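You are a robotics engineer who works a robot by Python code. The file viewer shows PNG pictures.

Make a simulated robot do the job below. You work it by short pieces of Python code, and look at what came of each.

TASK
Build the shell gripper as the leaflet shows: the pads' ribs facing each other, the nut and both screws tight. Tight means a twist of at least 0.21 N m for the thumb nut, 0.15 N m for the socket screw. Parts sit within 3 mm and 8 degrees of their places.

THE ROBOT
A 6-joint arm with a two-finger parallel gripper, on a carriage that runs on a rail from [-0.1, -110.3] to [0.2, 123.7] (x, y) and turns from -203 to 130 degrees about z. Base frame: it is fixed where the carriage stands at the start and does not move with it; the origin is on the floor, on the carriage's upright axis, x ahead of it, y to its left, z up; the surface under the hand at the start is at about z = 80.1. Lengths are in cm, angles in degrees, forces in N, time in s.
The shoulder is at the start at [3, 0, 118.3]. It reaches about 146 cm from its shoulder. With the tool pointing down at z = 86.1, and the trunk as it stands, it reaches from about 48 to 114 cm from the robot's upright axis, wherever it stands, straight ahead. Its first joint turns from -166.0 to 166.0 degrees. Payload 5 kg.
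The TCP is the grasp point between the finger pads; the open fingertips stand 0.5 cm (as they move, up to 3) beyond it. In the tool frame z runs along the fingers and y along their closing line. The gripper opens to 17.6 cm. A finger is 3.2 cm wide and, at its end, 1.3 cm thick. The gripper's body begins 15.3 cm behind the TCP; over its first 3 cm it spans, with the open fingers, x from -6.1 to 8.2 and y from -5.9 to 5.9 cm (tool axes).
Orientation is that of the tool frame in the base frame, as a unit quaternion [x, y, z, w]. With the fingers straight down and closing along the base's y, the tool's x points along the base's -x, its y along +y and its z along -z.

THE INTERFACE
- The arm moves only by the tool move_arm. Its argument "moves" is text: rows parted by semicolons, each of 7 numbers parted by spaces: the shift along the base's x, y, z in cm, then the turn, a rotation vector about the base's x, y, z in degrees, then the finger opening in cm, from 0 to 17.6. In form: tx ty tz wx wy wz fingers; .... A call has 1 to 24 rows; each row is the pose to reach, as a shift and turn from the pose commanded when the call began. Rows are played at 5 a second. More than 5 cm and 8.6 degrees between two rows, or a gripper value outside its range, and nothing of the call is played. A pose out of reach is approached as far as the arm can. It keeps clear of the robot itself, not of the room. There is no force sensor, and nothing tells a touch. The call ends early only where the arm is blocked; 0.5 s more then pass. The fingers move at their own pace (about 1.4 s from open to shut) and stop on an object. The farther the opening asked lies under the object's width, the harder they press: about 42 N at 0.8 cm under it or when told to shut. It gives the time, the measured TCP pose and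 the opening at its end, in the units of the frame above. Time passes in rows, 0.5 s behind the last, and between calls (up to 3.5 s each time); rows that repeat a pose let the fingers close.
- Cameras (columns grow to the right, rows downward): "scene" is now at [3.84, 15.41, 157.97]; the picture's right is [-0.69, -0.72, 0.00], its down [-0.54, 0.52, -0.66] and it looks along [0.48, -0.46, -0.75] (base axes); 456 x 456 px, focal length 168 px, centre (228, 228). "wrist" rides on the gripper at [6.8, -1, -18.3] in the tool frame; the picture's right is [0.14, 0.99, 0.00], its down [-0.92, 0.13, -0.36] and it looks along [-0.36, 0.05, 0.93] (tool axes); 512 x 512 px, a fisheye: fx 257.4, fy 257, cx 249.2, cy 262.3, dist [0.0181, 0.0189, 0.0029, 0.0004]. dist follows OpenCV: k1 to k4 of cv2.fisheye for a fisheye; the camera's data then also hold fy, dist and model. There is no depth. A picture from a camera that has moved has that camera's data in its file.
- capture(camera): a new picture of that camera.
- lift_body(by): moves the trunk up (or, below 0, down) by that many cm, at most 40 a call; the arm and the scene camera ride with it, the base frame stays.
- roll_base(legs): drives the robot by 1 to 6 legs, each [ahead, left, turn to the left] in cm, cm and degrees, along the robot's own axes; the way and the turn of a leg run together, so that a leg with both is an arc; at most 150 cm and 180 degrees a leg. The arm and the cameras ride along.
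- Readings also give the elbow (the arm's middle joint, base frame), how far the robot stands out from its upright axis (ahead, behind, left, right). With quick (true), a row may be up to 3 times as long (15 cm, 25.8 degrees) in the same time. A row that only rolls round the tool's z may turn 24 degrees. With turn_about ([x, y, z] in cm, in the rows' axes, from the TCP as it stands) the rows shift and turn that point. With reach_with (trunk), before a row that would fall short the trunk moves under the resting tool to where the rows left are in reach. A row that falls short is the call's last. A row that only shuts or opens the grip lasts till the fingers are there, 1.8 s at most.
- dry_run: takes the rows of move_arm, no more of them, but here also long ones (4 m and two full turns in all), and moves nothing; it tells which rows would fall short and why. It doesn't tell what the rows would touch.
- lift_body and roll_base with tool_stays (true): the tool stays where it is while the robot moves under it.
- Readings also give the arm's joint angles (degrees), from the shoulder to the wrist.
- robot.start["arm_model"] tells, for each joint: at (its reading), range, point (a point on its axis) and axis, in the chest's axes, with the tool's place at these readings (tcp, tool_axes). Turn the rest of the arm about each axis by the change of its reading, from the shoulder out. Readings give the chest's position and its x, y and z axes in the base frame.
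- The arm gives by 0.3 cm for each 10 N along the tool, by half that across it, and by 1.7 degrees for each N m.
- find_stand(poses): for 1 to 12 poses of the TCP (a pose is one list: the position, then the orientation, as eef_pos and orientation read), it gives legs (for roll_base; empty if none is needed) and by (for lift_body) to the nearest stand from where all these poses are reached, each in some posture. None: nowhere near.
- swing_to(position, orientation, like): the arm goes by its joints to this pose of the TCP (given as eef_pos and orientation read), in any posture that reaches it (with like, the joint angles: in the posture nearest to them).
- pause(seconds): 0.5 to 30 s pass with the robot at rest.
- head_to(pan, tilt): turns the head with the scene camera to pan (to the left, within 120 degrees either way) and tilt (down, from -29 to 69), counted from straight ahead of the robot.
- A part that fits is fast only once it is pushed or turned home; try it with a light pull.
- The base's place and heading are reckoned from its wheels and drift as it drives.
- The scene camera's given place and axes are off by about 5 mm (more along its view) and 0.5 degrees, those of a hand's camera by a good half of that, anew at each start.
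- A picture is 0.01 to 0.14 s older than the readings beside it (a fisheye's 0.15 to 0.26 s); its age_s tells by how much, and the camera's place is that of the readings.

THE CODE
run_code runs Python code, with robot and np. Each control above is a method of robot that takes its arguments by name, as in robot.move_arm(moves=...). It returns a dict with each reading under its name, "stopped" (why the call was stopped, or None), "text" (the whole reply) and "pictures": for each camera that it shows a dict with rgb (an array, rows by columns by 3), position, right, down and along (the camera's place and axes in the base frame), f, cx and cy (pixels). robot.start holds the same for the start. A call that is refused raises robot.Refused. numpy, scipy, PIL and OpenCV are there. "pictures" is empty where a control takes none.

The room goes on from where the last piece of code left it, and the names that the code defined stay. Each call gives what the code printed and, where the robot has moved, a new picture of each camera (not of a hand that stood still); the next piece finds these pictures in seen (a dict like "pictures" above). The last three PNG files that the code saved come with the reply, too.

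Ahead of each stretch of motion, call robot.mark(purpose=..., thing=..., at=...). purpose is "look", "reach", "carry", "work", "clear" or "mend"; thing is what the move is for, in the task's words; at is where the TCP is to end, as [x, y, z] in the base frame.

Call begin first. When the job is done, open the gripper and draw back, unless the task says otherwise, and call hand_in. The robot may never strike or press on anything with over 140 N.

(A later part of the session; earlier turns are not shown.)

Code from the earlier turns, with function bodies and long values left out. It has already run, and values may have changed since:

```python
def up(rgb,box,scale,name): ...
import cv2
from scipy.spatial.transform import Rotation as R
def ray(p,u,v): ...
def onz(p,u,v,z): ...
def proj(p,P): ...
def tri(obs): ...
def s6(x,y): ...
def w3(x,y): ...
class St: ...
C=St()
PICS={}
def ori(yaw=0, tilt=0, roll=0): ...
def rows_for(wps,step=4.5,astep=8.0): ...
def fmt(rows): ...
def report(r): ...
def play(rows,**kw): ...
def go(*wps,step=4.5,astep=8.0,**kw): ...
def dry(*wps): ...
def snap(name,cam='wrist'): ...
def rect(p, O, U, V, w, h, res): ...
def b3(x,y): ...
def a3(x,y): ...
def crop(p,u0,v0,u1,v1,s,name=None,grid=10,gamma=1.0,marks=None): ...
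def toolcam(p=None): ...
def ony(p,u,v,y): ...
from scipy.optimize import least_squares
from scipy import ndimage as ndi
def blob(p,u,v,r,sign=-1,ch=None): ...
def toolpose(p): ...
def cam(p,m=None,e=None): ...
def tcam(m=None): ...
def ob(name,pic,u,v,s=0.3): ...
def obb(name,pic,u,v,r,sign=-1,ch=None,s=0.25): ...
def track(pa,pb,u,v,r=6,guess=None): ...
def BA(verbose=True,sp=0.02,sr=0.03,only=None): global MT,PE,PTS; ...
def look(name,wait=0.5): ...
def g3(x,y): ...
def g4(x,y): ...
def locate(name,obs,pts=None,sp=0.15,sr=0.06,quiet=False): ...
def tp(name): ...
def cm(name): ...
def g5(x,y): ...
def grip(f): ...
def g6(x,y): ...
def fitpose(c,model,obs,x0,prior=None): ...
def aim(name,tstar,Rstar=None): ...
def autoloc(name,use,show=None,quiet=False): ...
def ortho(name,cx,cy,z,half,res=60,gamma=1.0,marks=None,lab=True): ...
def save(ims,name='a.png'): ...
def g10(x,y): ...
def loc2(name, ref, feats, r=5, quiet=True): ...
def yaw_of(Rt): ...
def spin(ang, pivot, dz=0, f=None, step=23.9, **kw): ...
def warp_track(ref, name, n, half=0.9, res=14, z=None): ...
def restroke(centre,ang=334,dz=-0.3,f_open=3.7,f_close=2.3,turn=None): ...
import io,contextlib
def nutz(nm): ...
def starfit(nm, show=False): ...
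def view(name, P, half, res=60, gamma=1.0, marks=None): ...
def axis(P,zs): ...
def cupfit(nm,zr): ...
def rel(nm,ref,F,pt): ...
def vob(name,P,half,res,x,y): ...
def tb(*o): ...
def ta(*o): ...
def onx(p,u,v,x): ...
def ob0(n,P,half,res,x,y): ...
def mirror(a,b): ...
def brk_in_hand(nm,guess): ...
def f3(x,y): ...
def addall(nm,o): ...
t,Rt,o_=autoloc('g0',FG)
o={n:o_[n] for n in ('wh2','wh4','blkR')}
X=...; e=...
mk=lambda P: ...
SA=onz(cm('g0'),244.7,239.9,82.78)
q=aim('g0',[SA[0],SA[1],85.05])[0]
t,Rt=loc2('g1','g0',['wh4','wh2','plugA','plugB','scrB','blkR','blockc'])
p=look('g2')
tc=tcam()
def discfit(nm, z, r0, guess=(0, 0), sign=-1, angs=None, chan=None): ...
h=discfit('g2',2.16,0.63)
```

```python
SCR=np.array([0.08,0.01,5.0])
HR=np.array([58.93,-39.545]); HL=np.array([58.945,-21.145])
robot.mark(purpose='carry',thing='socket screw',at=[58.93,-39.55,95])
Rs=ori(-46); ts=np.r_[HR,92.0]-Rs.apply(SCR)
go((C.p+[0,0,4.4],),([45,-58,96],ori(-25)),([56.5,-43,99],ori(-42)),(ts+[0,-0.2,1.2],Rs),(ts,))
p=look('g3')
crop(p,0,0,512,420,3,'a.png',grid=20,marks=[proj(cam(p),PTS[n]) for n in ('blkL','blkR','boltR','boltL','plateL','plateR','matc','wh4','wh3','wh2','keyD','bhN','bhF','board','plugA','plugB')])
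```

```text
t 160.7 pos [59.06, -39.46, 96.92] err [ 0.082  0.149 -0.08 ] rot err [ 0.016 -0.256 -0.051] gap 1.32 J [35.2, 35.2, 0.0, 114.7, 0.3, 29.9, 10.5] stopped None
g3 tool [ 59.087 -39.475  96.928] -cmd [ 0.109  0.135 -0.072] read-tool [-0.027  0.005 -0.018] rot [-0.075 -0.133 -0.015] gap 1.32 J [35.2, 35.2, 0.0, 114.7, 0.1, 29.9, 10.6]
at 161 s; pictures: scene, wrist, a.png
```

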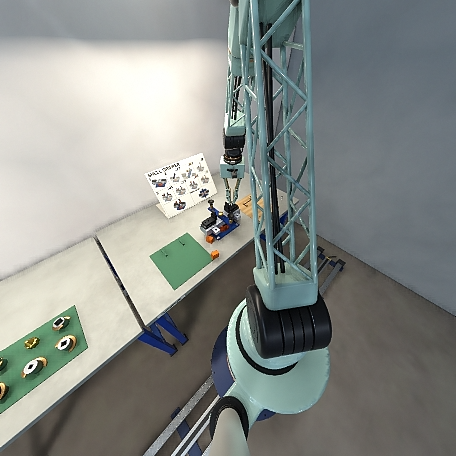

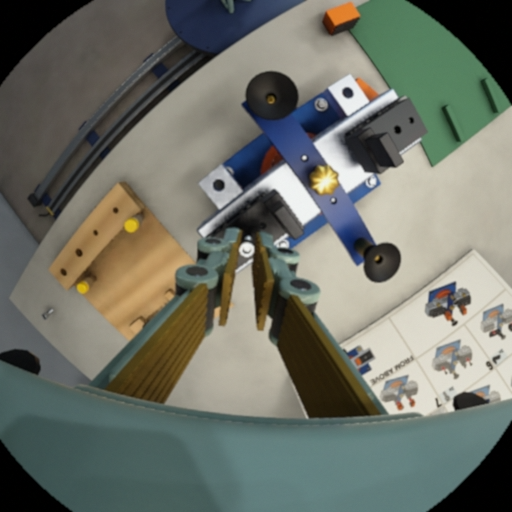

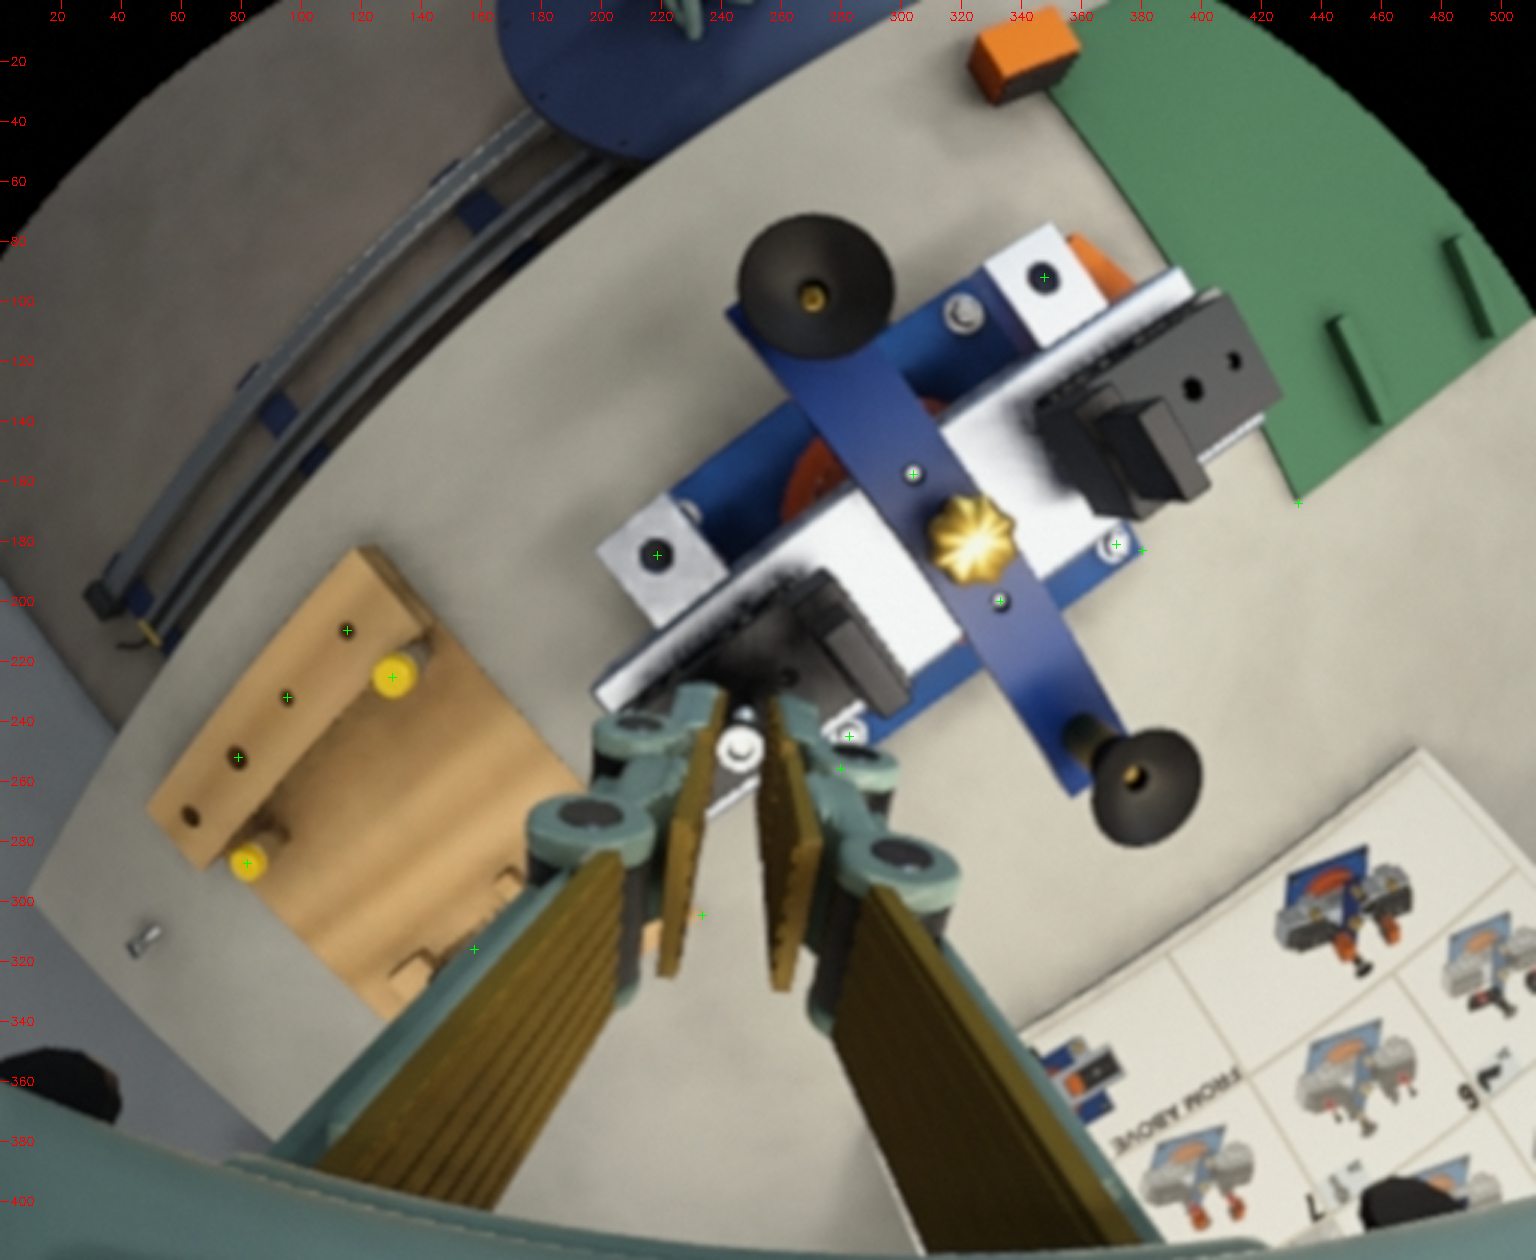

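```python
FG=['blkL','blkR','wh1','wh2','wh3','wh4']
t,Rt,o_=autoloc('g3',FG); p=PICS['g3']
print('tip',t+Rt.apply(SCR),'hole',HR,'true-cmd',t-C.p,discfit('g3',2.16,0.63,angs=np.r_[-50:51:6,130:231:6]))
c=cm('g3')
print('left bracket hole',onz(c,*blob(p,*f3(1193,388),5.5),91.35),'pin hole R',onz(c,*f3(788,677),91.35))
ring=[[HR[0]+.44*np.cos(a),HR[1]+.44*np.sin(a),91.35] for a in np.linspace(0,6.28,9)]
save([crop(p,225,215,280,270,14,gamma=0.5,marks=[proj(c,x) for x in ring]),crop(p,225,215,280,270,14,gamma=0.5,marks=[proj(tc,SCR+[0.39*np.cos(a),0.39*np.sin(a),0]) for a in np.radians([-80,-40,0,40,80])])])
```

```text
g3 e [-0.024  0.022 -0.003  0.029 -0.001 -0.015] tool [ 59.063 -39.453  96.925] res {'blkL': [0.1, -0.1], 'blkR': [-0.2, 0.2], 'wh1': [0.1, -0.0], 'wh2': [0.0, -0.1], 'wh3': [0.1, -0.1], 'wh4': [-0.1, -0.0]}
tip [ 59.026 -39.392  91.925] hole [ 58.93  -39.545] true-cmd [ 0.085  0.157 -0.075] [ 0.102 -0.009  0.644]
left bracket hole [ 58.97  -21.109  91.35 ] pin hole R [ 58.906 -37.507  91.35 ]
at 161 s; pictures: a.png
```

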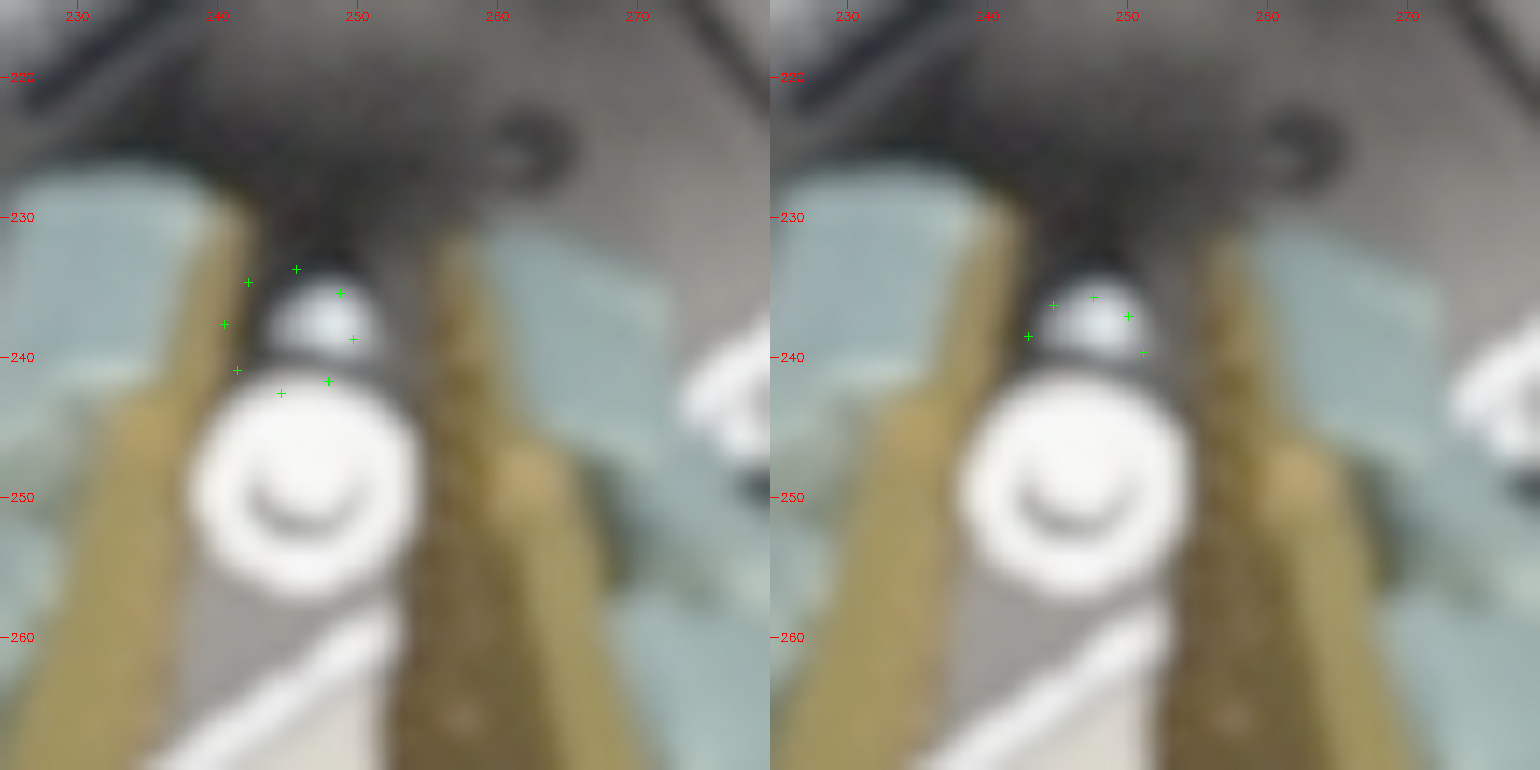

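```python
SCR=np.array([0.13,0.02,5.0]); HRb=np.array([58.92,-39.53])
d=np.r_[HRb,91.58]-(t+Rt.apply(SCR))
go((C.p+d,))
look('g4'); t,Rt,o_=autoloc('g4',FG,quiet=True); print('tip',t+Rt.apply(SCR),'true-cmd',t-C.p)
```

```text
t 161.8 pos [58.99, -39.88, 96.64] err [ 0.09  -0.09  -0.015] rot err [-0.045 -0.106 -0.051] gap 1.32 J [35.5, 35.5, 0.0, 114.7, 0.2, 29.7, 10.3] stopped None
g4 tool [ 59.03  -39.86   96.556] -cmd [ 0.13  -0.07  -0.099] read-tool [-0.02  -0.01   0.084] rot [-0.117 -0.082 -0.032] gap 1.32 J [35.5, 35.5, 0.0, 114.7, 0.1, 29.6, 10.4]
tip [ 58.862 -39.645  91.607] true-cmd [ 0.031  0.046 -0.047]
at 162 s; pictures: scene, wrist
```

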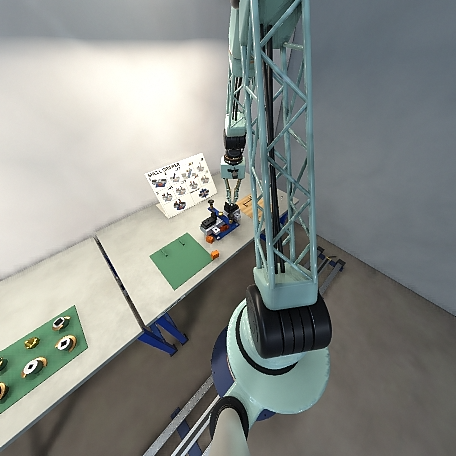

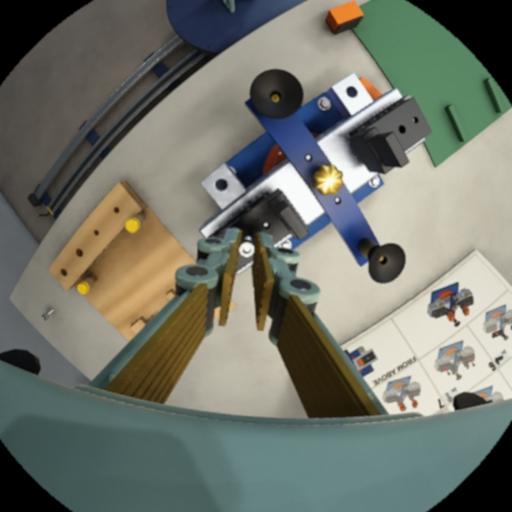

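```python
q=C.p+[0.035,0.075,0]
go((q+[0,0,-0.15],),(q+[0,0,-0.65],))
look('g5'); t,Rt,o_=autoloc('g5',FG,quiet=True); print('tip',t+Rt.apply(SCR),'true-cmd',t-C.p,discfit('g5',2.16,0.63,angs=np.r_[-50:51:6,130:231:6]))
save([crop(PICS[n],205,205,300,290,7,gamma=0.6) for n in ('g4','g5')])
```

```text
t 163.1 pos [58.93, -39.79, 95.99] err [-0.005 -0.075 -0.015] rot err [-0.045 -0.106 -0.051] gap 1.32 J [35.4, 35.9, 0.0, 115.0, 0.1, 28.9, 10.4] stopped None
g5 tool [ 58.951 -39.703  95.934] -cmd [ 0.017  0.013 -0.071] read-tool [-0.031 -0.087  0.066] rot [ 0.013 -0.159 -0.074] gap 1.32 J [35.4, 35.9, 0.0, 115.0, 0.1, 29.0, 10.4]
tip [ 58.832 -39.564  91.016] true-cmd [-0.04   0.043  0.012] [ 0.104 -0.004  0.644]
at 164 s; pictures: scene, wrist, a.png
```

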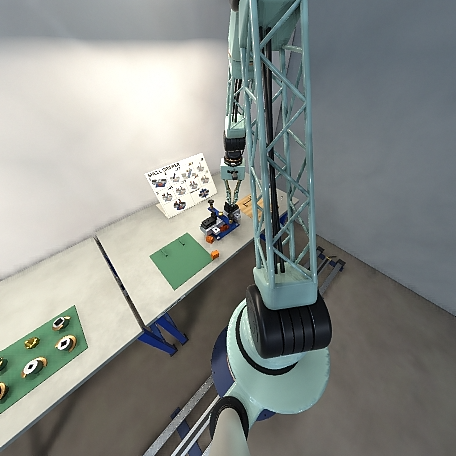

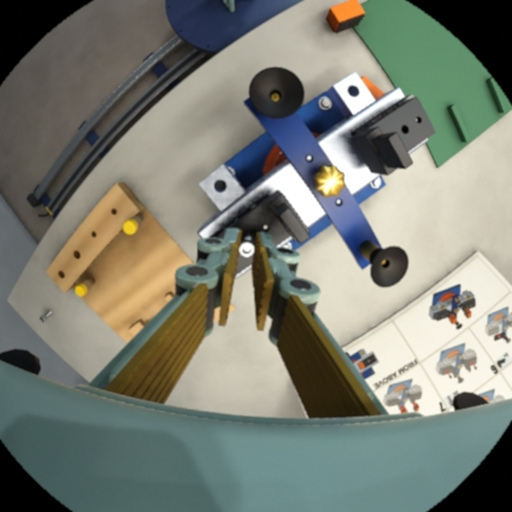

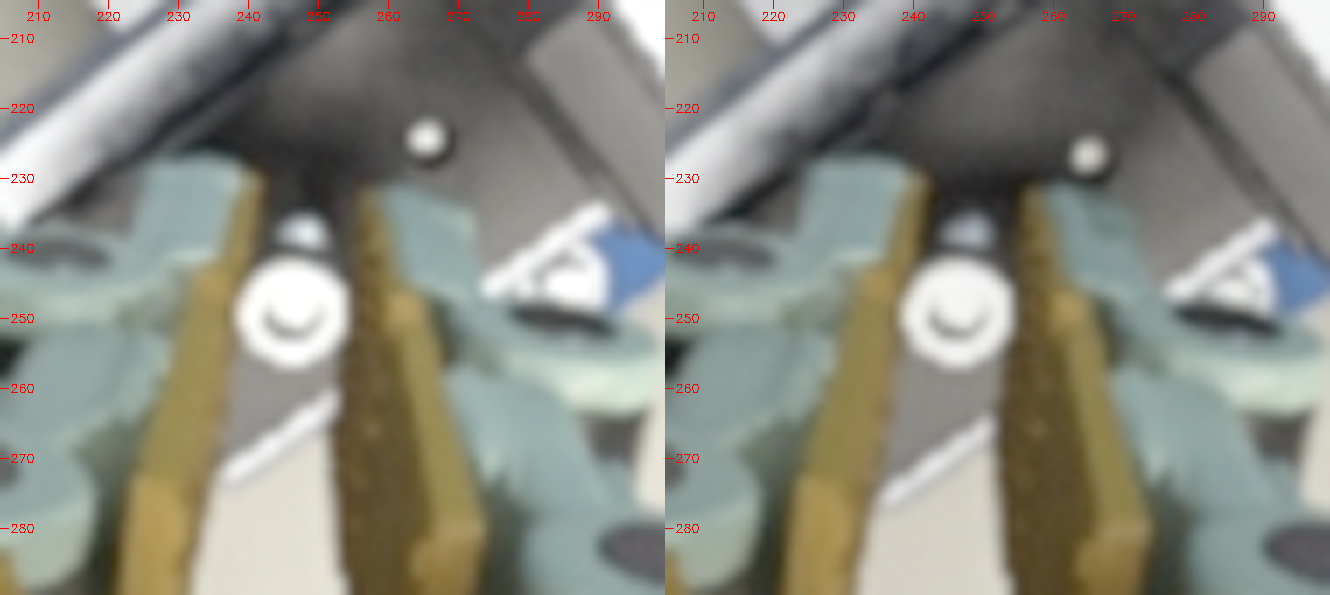

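```python
q=C.p+[0.07,0.01,0]
go((q+[0,0,-0.6],),(q+[0,0,-1.35],))
look('g6'); t,Rt,o_=autoloc('g6',FG,quiet=True); print('tip',t+Rt.apply(SCR),'true-cmd',t-C.p,discfit('g6',2.16,0.63,angs=np.r_[-50:51:6,130:231:6]))
def tongue(H,sg,z=96.1): return [[H[0]+y,H[1]+sg*x,z] for x in (3.8,4.6) for y in (-1.33,1.33)]
save([crop(PICS['g6'],190,170,340,300,7,gamma=0.6,marks=[proj(cm('g6'),x) for x in tongue(HR,1)])])
```

```text
t 164.2 pos [59.08, -39.67, 95.01] err [0.075 0.035 0.355] rot err [-0.045 -0.106 -0.051] gap 1.32 J [35.3, 36.8, 0.0, 115.1, 0.1, 28.0, 10.6] stopped None
g6 tool [ 59.05  -39.679  94.974] -cmd [0.046 0.026 0.319] read-tool [0.03  0.009 0.036] rot [-0.003 -0.042  0.012] gap 1.32 J [35.3, 36.8, 0.0, 115.1, 0.0, 28.0, 10.6]
tip [ 58.896 -39.475  89.945] true-cmd [-0.036  0.122  0.29 ] [ 0.11  -0.003  0.651]
at 165 s; pictures: scene, wrist, a.png
```

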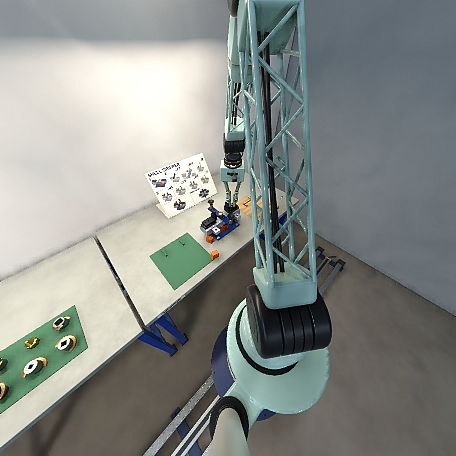

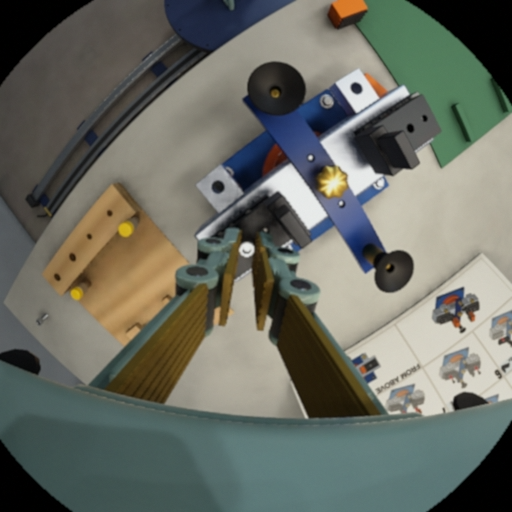

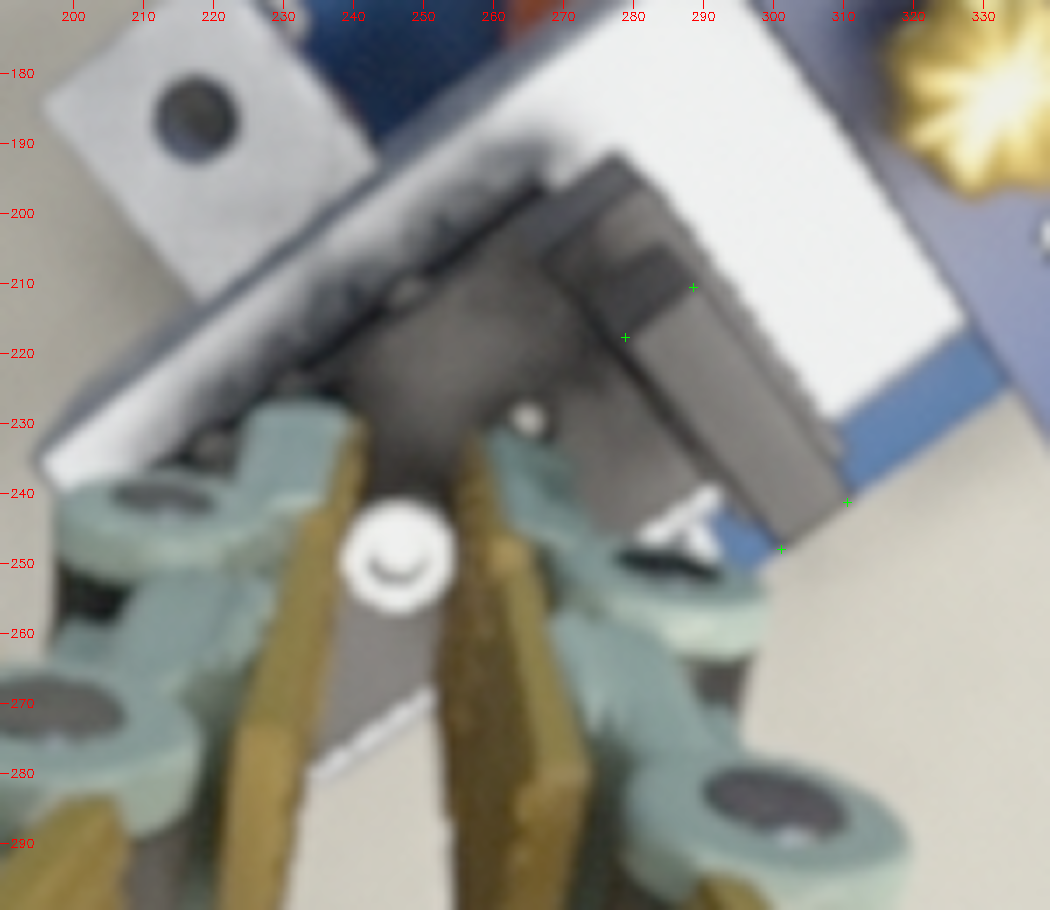

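```python
robot.mark(purpose='work',thing='socket screw',at=[58.93,-39.55,94.6])
C_=C.p+[0.03,-0.07,0]
go((C_,))
spin(-85,np.array([0.12,0.01,0]),dz=0.0)
p=look('g7')
crop(p,0,0,512,420,3,'a.png',grid=20,marks=[proj(cam(p),PTS[n]) for n in ('blkL','blkR','boltR','boltL','plateL','plateR','matc','wh4','wh3','wh2','keyD','bhN','bhF','board','plugA','plugB')])
```

```text
t 165.0 pos [59.08, -39.68, 95.01] err [0.045 0.095 0.355] rot err [ 0.     0.    -0.051] gap 1.32 J [35.3, 36.8, 0.0, 115.1, 0.1, 28.1, 10.6] stopped None
t 166.4 pos [58.83, -39.66, 94.99] err [-0.042  0.106  0.335] rot err [ 0.399 -0.322 -0.226] gap 1.32 J [35.6, 36.8, 0.0, 115.2, 1.0, 28.0, 94.6] stopped None
g7 tool [ 58.878 -39.684  94.841] -cmd [0.006 0.083 0.186] read-tool [-0.038  0.034  0.149] rot [ 0.236 -0.083 -0.183] gap 1.32 J [35.5, 36.8, 0.0, 115.2, 0.4, 28.1, 95.3]
at 167 s; pictures: scene, wrist, a.png
```

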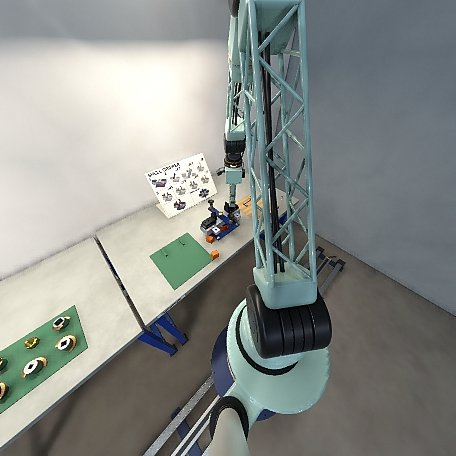

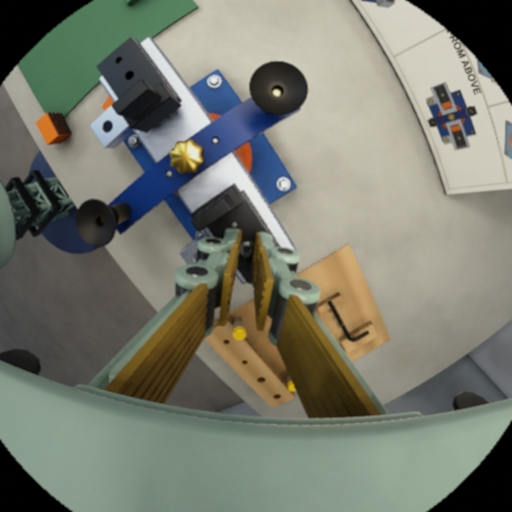

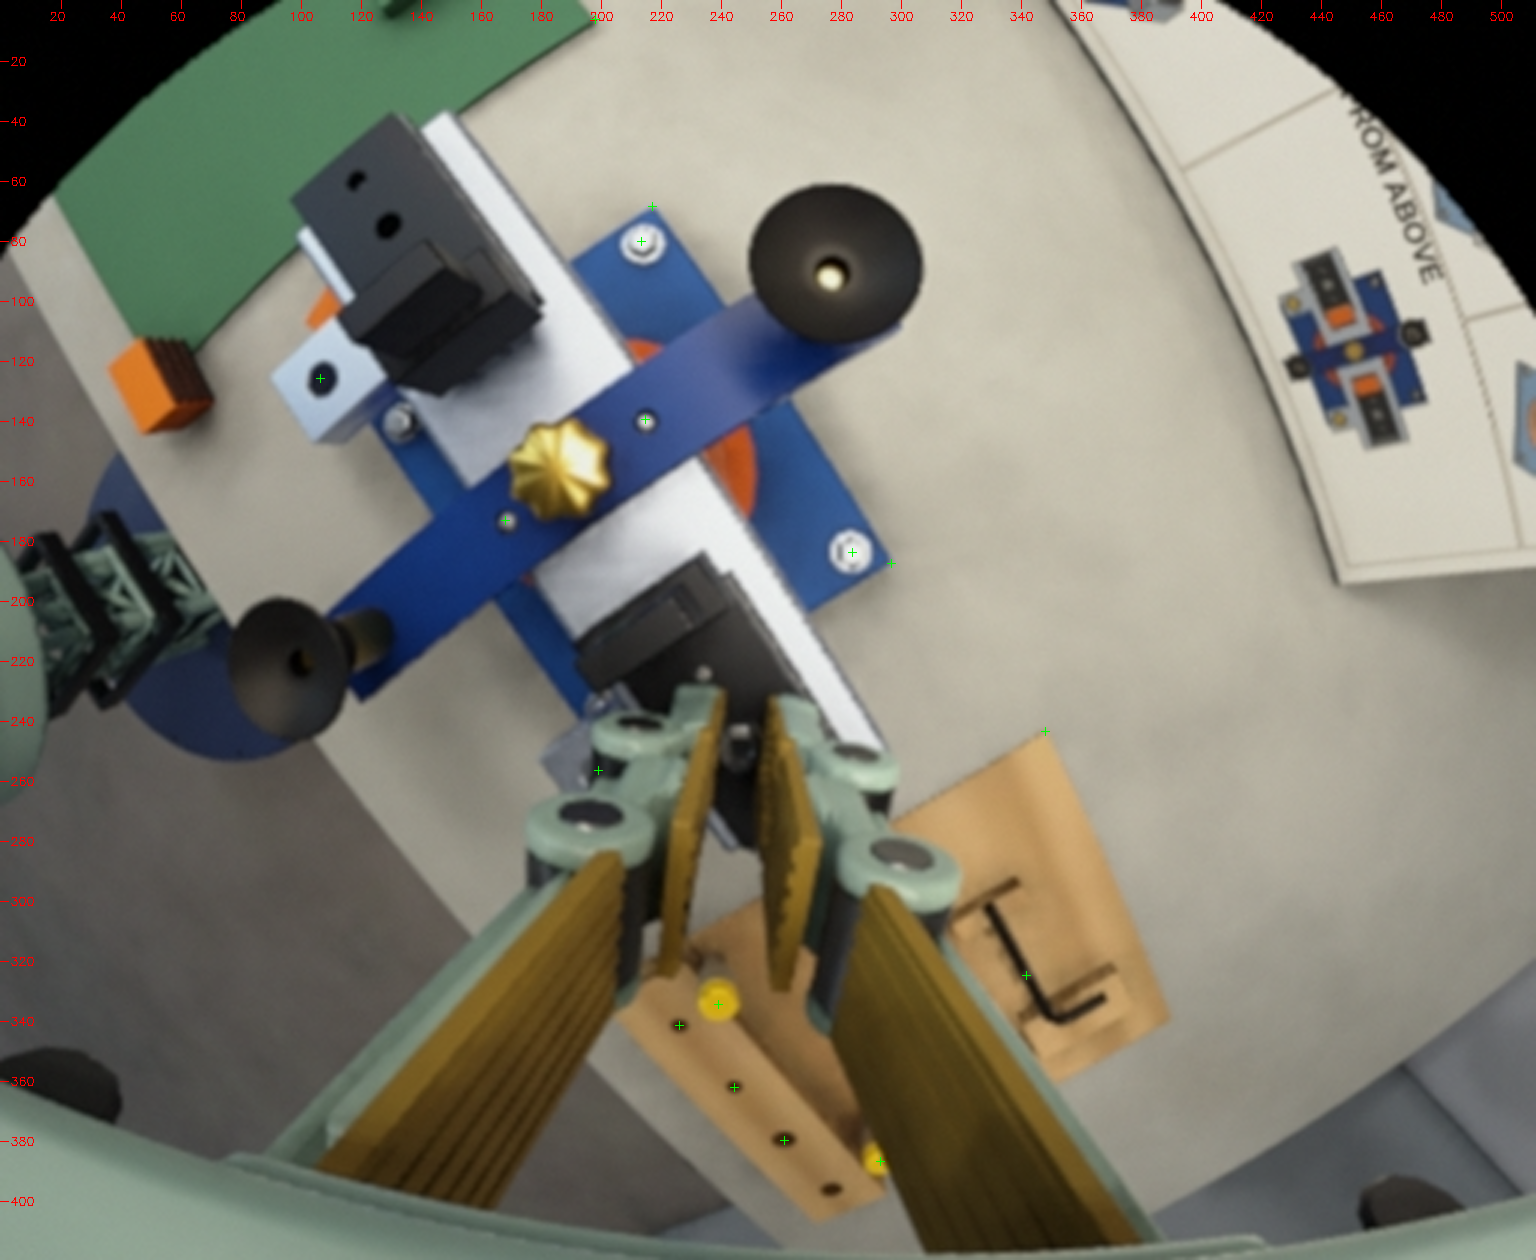

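```python
p=PICS['g7']
t,Rt,o_=autoloc('g7',['blkL','wh1','wh2','wh3','wh4'],quiet=True)
o_.update(bhN=(*f3(508,521),.5),bhF=(*f3(646,421),.4),boltR=(*f3(851,551),.5),plugA=(*f3(718,1000),.6),board=(*f3(1046,731),.7))
t,Rt=locate('g7',o_); print('tip',t+Rt.apply(SCR),'true-cmd',t-C.p)
def quarter(xy,z0,n,y0=-47,y1=-133,fo=1.8,fc=0.8,dz=0.06):
    rows=[]; P,Rr=C.p.copy(),C.R; ya=yaw_of(C.R); ya=ya-360*round((ya-y1)/360)
    P0=np.r_[xy,z0]
    for k in range(n):
        rows.append((P,Rr,fo))
        for i in range(1,5): rows.append((P+(P0-P)*i/4,ori(ya+(y0-ya)*i/4),fo))
        rows+= [(P0,ori(y0),fo),(P0,ori(y0),fc)]
        for i in range(1,5): rows.append((P0-[0,0,dz*i/4],ori(y0+(y1-y0)*i/4),fc))
        rows.append(rows[-1]); P,Rr,ya=rows[-1][0],rows[-1][1],y1
    return play(rows)
quarter(HRb+[0.0,-0.07],94.68,4,dz=0.18)
p=look('g8')
FS=['blkL','wh1','wh2','wh3','wh4','bhN','bhF','boltL','boltR','plateR','plateL','plugA','board','boardb','leafnut','leafR','p1a']
t,Rt=loc2('g8','g7',FS); print(t,t-C.p)
save([crop(PICS[n],222,215,278,275,12,gamma=0.5) for n in ('g7','g8')])
```

```text
g7 e [-0.     0.041  0.086  0.039 -0.014  0.021] tool [ 58.878 -39.642  94.927] res {'blkL': [-0.2, -0.0], 'wh1': [0.1, -0.2], 'wh2': [-0.0, -0.1], 'wh3': [0.1, -0.1], 'wh4': [0.0, -0.2], 'bhN': [-0.3, 0.1], 'bhF': [0.1, -0.1], 'boltR': [0.4, 0.6], 'plugA': [0.2, 1.3], 'board': [-0.3, 0.1]}
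tip [ 58.987 -39.534  89.927] true-cmd [0.006 0.124 0.272]
t 181.6 pos [58.97, -39.65, 94.56] err [ 0.05 -0.05  0.06] rot err [-0.256  0.014 -0.227] gap 1.31 J [35.3, 37.0, 0.0, 115.4, -0.2, 27.6, 98.1] stopped None
g8 tool [ 59.054 -39.536  94.574] -cmd [0.134 0.064 0.074] read-tool [-0.084 -0.114 -0.014] rot [-0.139  0.011 -0.233] gap 1.31 J [35.3, 37.0, 0.0, 115.4, -0.2, 27.6, 98.1]
[ 58.935 -39.551  94.609] [0.015 0.049 0.109]
at 182 s; pictures: scene, wrist, a.png
```

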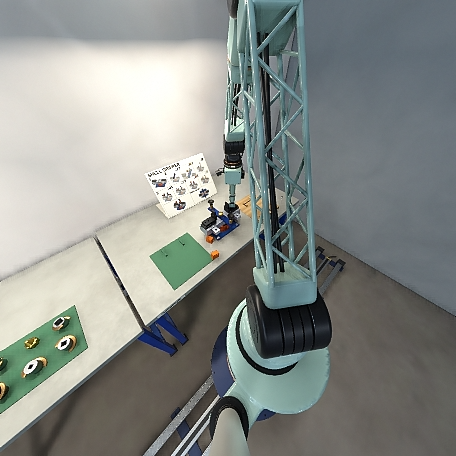

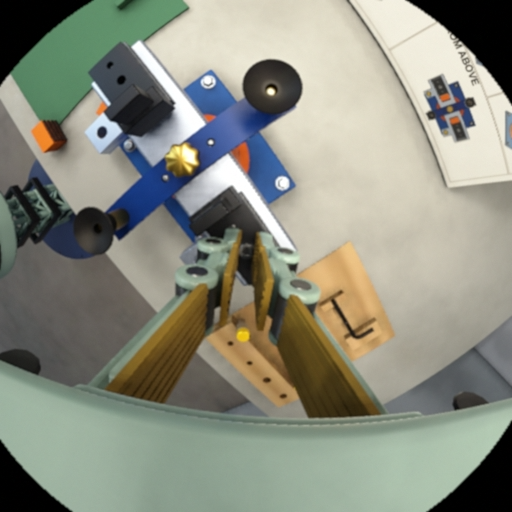

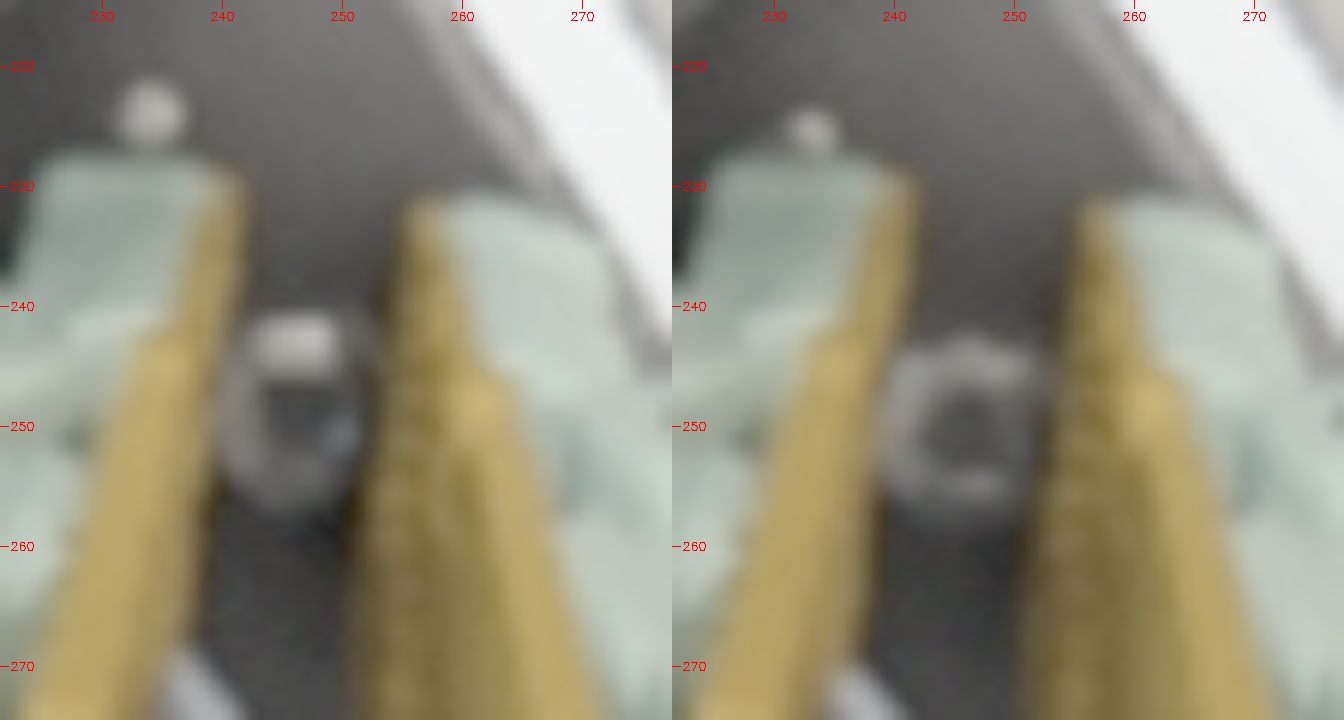

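```python
def headz(nm,uv,H):
    c=cm(nm); zz=np.arange(91,94,0.005); pr=proj(c,np.c_[np.tile(H,(len(zz),1)),zz]); k=np.argmin(np.linalg.norm(pr-uv,axis=1)); return round(zz[k],2),np.round(pr[k]-uv,1)
print(headz('g7',(246.3,249.2),HR),headz('g8',(246.1,250.2),HR),headz('g6',proj(tc,[0.11,0,2.16]),HR))
quarter(HRb+[0.0,-0.05],94.6,8,dz=0.1)
p=look('g9')
t,Rt=loc2('g9','g8',FS); print(t,t-C.p)
def onaxis(nm,H,zs): return [proj(cm(nm),[H[0]+.65*np.cos(a),H[1]+.65*np.sin(a),z]) for z in zs for a in np.linspace(0,6.283,9)]
save([crop(PICS['g8'],222,225,272,275,12,gamma=0.5,marks=onaxis('g8',HR,[92.6])),crop(PICS['g9'],222,225,272,275,12,gamma=0.5,marks=onaxis('g9',HR,[92.4]))])
```

```text
(np.float64(92.73), array([-0., -0.])) (np.float64(92.39), array([0.1, 0. ])) (np.float64(92.62), array([-0.1, -0. ]))
t 212.2 pos [58.93, -39.63, 94.52] err [ 0.01 -0.05  0.02] rot err [ 0.178  0.452 -0.122] gap 1.17 J [35.2, 37.1, 0.0, 115.0, -0.4, 28.2, 98.2] stopped None
g9 tool [ 59.02  -39.58   94.443] -cmd [ 0.1   -0.    -0.057] read-tool [-0.1   -0.03   0.077] rot [-0.329 -0.137 -0.037] gap 1.17 J [35.2, 36.9, 0.0, 115.5, -0.5, 27.3, 98.3]
[ 58.917 -39.516  94.546] [-0.003  0.064  0.046]
at 213 s; pictures: scene, wrist, a.png
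```

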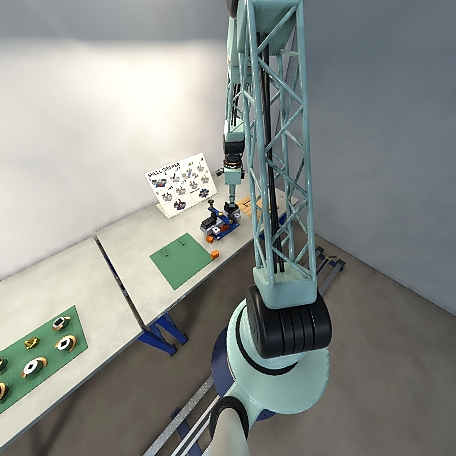

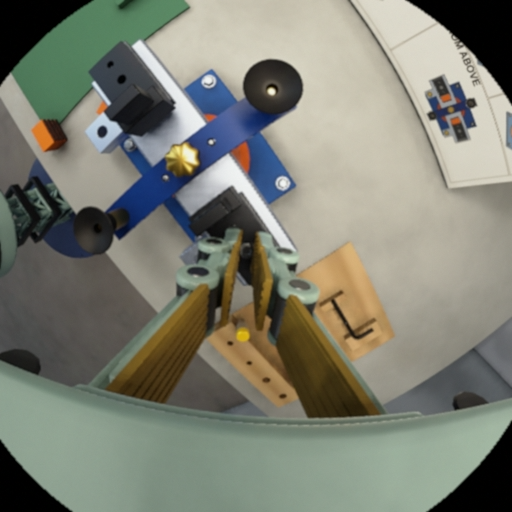

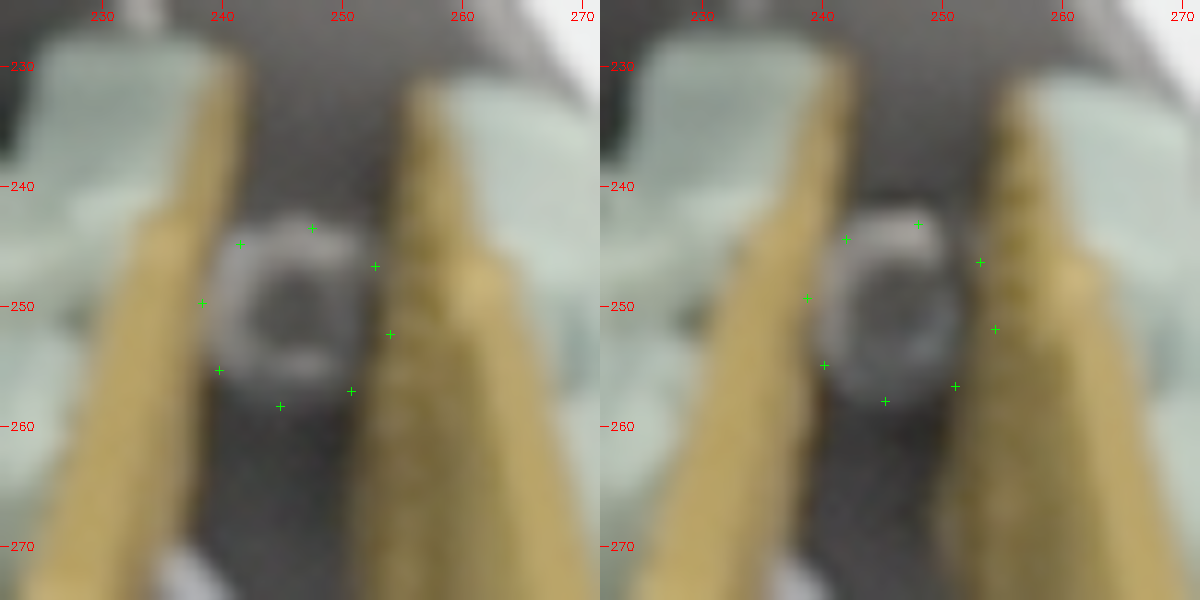

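```python
def windback(xy,z0,y0=-47,fo=1.8):
    rows=[]; P,Rr=C.p.copy(),C.R; ya=yaw_of(C.R); ya=ya-360*round((ya-y0)/360); P0=np.r_[xy,z0]
    rows.append((P,Rr,fo))
    for i in range(1,5): rows.append((P+(P0-P)*i/4,ori(ya+(y0-ya)*i/4),fo))
    return play(rows)
windback(HRb+[0.0,-0.05],94.5)
p=look('g10'); t,Rt,o_=autoloc('g10',FG); print(t,t-C.p)
ANG=np.r_[-70:71:6,110:251:6]
def head(nm,H):
    t,Rt=tp(nm); h=discfit(nm,2.2,0.63,angs=ANG); uv=proj(tcam(),[h[0],h[1],2.2]); return h,headz(nm,uv,H)
print(head('g10',HR),head('g6',HR))
save([crop(PICS['g10'],222,225,272,275,12,gamma=0.7,marks=onaxis('g10',HR,[92.2]))])
```

```text
t 214.5 pos [58.82, -39.63, 94.61] err [-0.1  -0.05  0.11] rot err [0.196 0.164 0.482] gap 1.77 J [35.3, 37.1, 0.0, 115.2, 0.0, 28.0, 11.3] stopped None
g10 tool [ 58.964 -39.521  94.522] -cmd [0.044 0.059 0.022] read-tool [-0.144 -0.109  0.088] rot [ 0.043  0.155 -0.121] gap 1.77 J [35.3, 37.1, 0.0, 115.2, 0.0, 28.0, 11.7]
g10 e [-0.11  -0.011  0.031  0.029 -0.009  0.058] tool [ 58.854 -39.532  94.553] res {'blkL': [0.0, -0.3], 'blkR': [-0.2, 0.1], 'wh1': [0.2, 0.0], 'wh2': [0.1, 0.0], 'wh3': [0.1, 0.0], 'wh4': [0.0, 0.0]}
[ 58.854 -39.532  94.553] [-0.066  0.048  0.053]
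(array([-0.012,  0.056,  0.651]), (np.float64(92.19), array([-0.2, -0. ]))) (array([0.095, 0.   , 0.651]), (np.float64(92.63), array([-0.1,  0. ])))
at 215 s; pictures: scene, wrist, a.png
```

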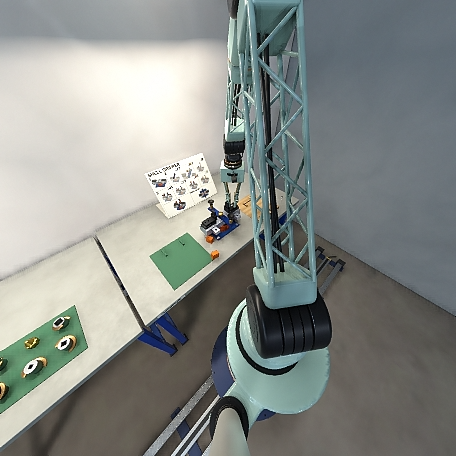

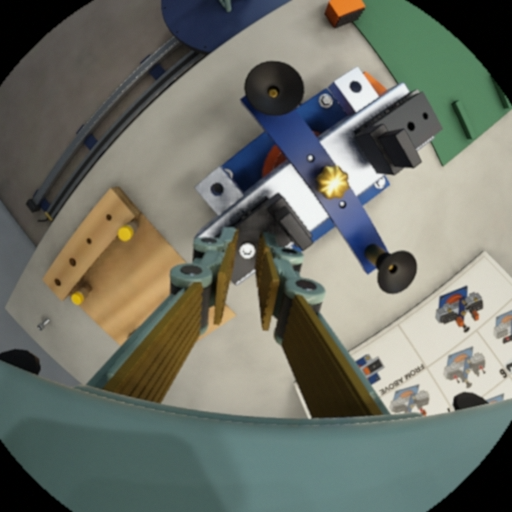

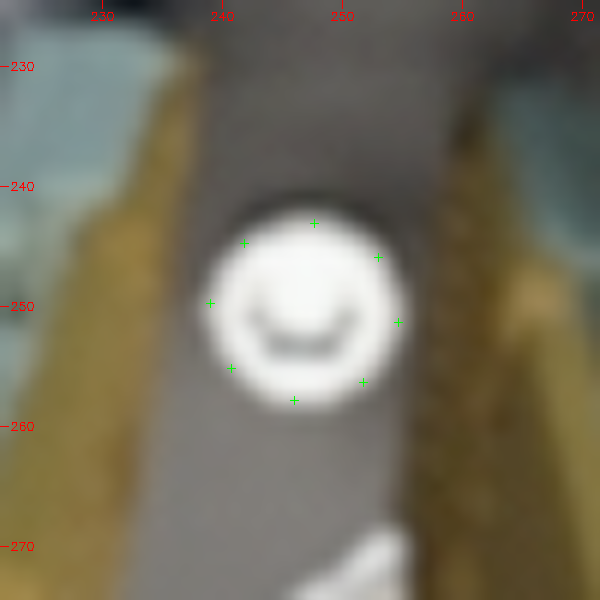

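```python
def strokes(xy,z0,n,y0=-47,y1=-133,fo=1.8,fc=0.75,dz=0.05):
    rows=[]; P0=np.r_[xy,z0]; P1=P0-[0,0,dz]
    for k in range(n):
        rows+=[(P0,ori(y0),fc)]
        for i in range(1,5): rows.append((P0+(P1-P0)*i/4,ori(y0+(y1-y0)*i/4),fc))
        rows+=[rows[-1],(P1,ori(y1),fo)]
        for i in range(1,5): rows.append((P1+(P0-P1)*i/4,ori(y1+(y0-y1)*i/4),fo))
        if k<n-1: rows.append(rows[-1])
    return play(rows)
def headview(nm,res=200):
    h=discfit(nm,2.25,0.63,angs=ANG); c=tcam(); c['rgb']=PICS[nm]['rgb']
    im=rect(c,[h[0]+0.8,h[1]-0.8,2.25],[0,1,0],[-1,0,0],1.6,1.6,res).astype(float).mean(2)
    im=np.clip((im-110)/(im.max()-110),0,1)**1.5*255
    im=np.dstack([im]*3).astype(np.uint8); cv2.putText(im,nm,(5,20),0,0.6,(255,0,0),1); return im
names=['g10']
for k in range(2):
    strokes(HRb+[0.03,-0.05],94.45,2)
    nm='h%d'%k; look(nm); t,Rt,o_=autoloc(nm,FG,quiet=True); print(t,head(nm,HR)); names.append(nm)
save([headview(n) for n in names])
```

```text
t 222.3 pos [58.96, -39.8, 94.49] err [ 0.01 -0.22  0.04] rot err [-0.151 -0.059  0.227] gap 1.77 J [35.2, 37.1, 0.0, 115.4, -0.1, 27.5, 11.7] stopped None
h0 tool [ 58.93  -39.471  94.467] -cmd [-0.02   0.109  0.017] read-tool [ 0.02  -0.329  0.033] rot [-0.118  0.02  -0.204] gap 1.77 J [35.2, 37.1, 0.0, 115.3, -0.2, 27.5, 12.1]
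[ 58.93  -39.483  94.465] (array([-0.   , -0.048,  0.647]), (np.float64(92.14), array([0.1, 0. ])))
t 230.0 pos [58.99, -39.46, 94.51] err [0.04 0.12 0.06] rot err [ 0.059 -0.151  0.227] gap 1.77 J [35.3, 37.0, 0.0, 115.5, 0.0, 27.4, 11.5] stopped None
h1 tool [ 58.688 -39.403  94.477] -cmd [-0.262  0.177  0.027] read-tool [ 0.332 -0.077 -0.007] rot [-0.028  0.057 -0.212] gap 1.77 J [35.3, 37.0, 0.0, 115.5, -0.1, 27.4, 11.9]
[ 58.859 -39.482  94.462] (array([-0.056, -0.001,  0.639]), (np.float64(92.14), array([0.1, 0. ])))
at 231 s; pictures: scene, wrist, a.png
```

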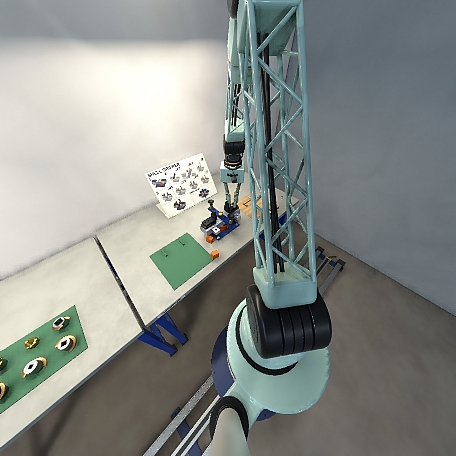

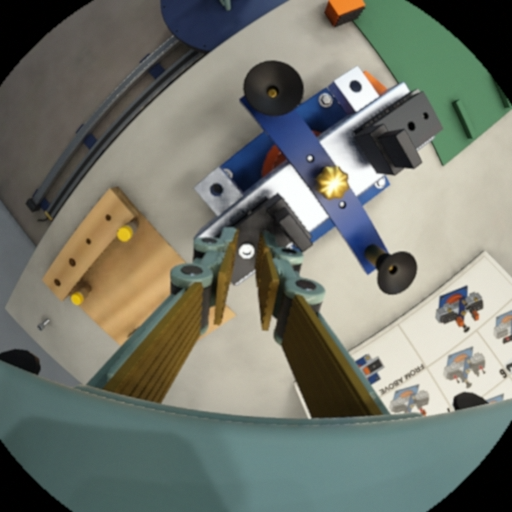

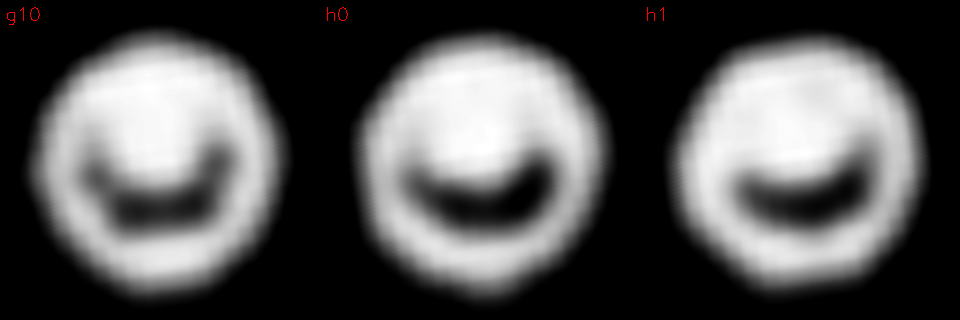

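```python
def lag():
    r=robot.pause(seconds=0.5); C.last=r; p=snap('tmp'); t,Rt=toolpose(p)
    return np.degrees((Rt*C.R.inv()).as_rotvec()),r['finger_gap'],t
def fwd(xy,z0,y0=-47,y1=-133,fc=0.75,dz=0.05):
    P0=np.r_[xy,z0]; rows=[(P0,ori(y0),fc)]
    for i in range(1,5): rows.append((P0-[0,0,dz*i/4],ori(y0+(y1-y0)*i/4),fc))
    return rows
def back(xy,z0,y0=-47,fo=1.8):
    P,Rr=C.p.copy(),C.R; ya=yaw_of(C.R); ya=ya-360*round((ya-y0)/360); P0=np.r_[xy,z0]
    rows=[(P,Rr,fo)]
    for i in range(1,5): rows.append((P+(P0-P)*i/4,ori(ya+(y0-ya)*i/4),fo))
    return rows+[rows[-1]]
XY=HRb+[0.04,-0.07]
first=True
for k in range(6):
    with contextlib.redirect_stdout(io.StringIO()):
        r=play(([] if first else back(XY,94.42))+fwd(XY,94.42))
    first=False
    e0=np.degrees((R.from_quat(r['orientation'])*C.R.inv()).as_rotvec())
    e,g,t=lag(); print(k,e0,e,g,t)
    if e[2]>0.22: break
```

```text
0 [ 0.21   0.091 -0.227] [ 0.216 -0.024 -0.348] 1.3 [ 58.984 -39.585  94.437]
1 [ 0.164  0.196 -0.227] [ 0.19   0.079 -0.276] 1.3 [ 59.009 -39.569  94.427]
2 [-0.466 -0.078 -0.227] [-0.301  0.017 -0.127] 1.3 [ 58.973 -39.625  94.361]
3 [-0.105 -0.046 -0.076] [-0.152 -0.115 -0.116] 1.3 [ 58.966 -39.588  94.417]
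4 [0.    0.    0.029] [ 0.031  0.126 -0.073] 1.3 [ 58.963 -39.573  94.426]
5 [ 0.     0.    -0.332] [ 0.186  0.    -0.352] 1.3 [ 59.066 -39.615  94.372]
at 255 s; pictures: scene, wrist
```

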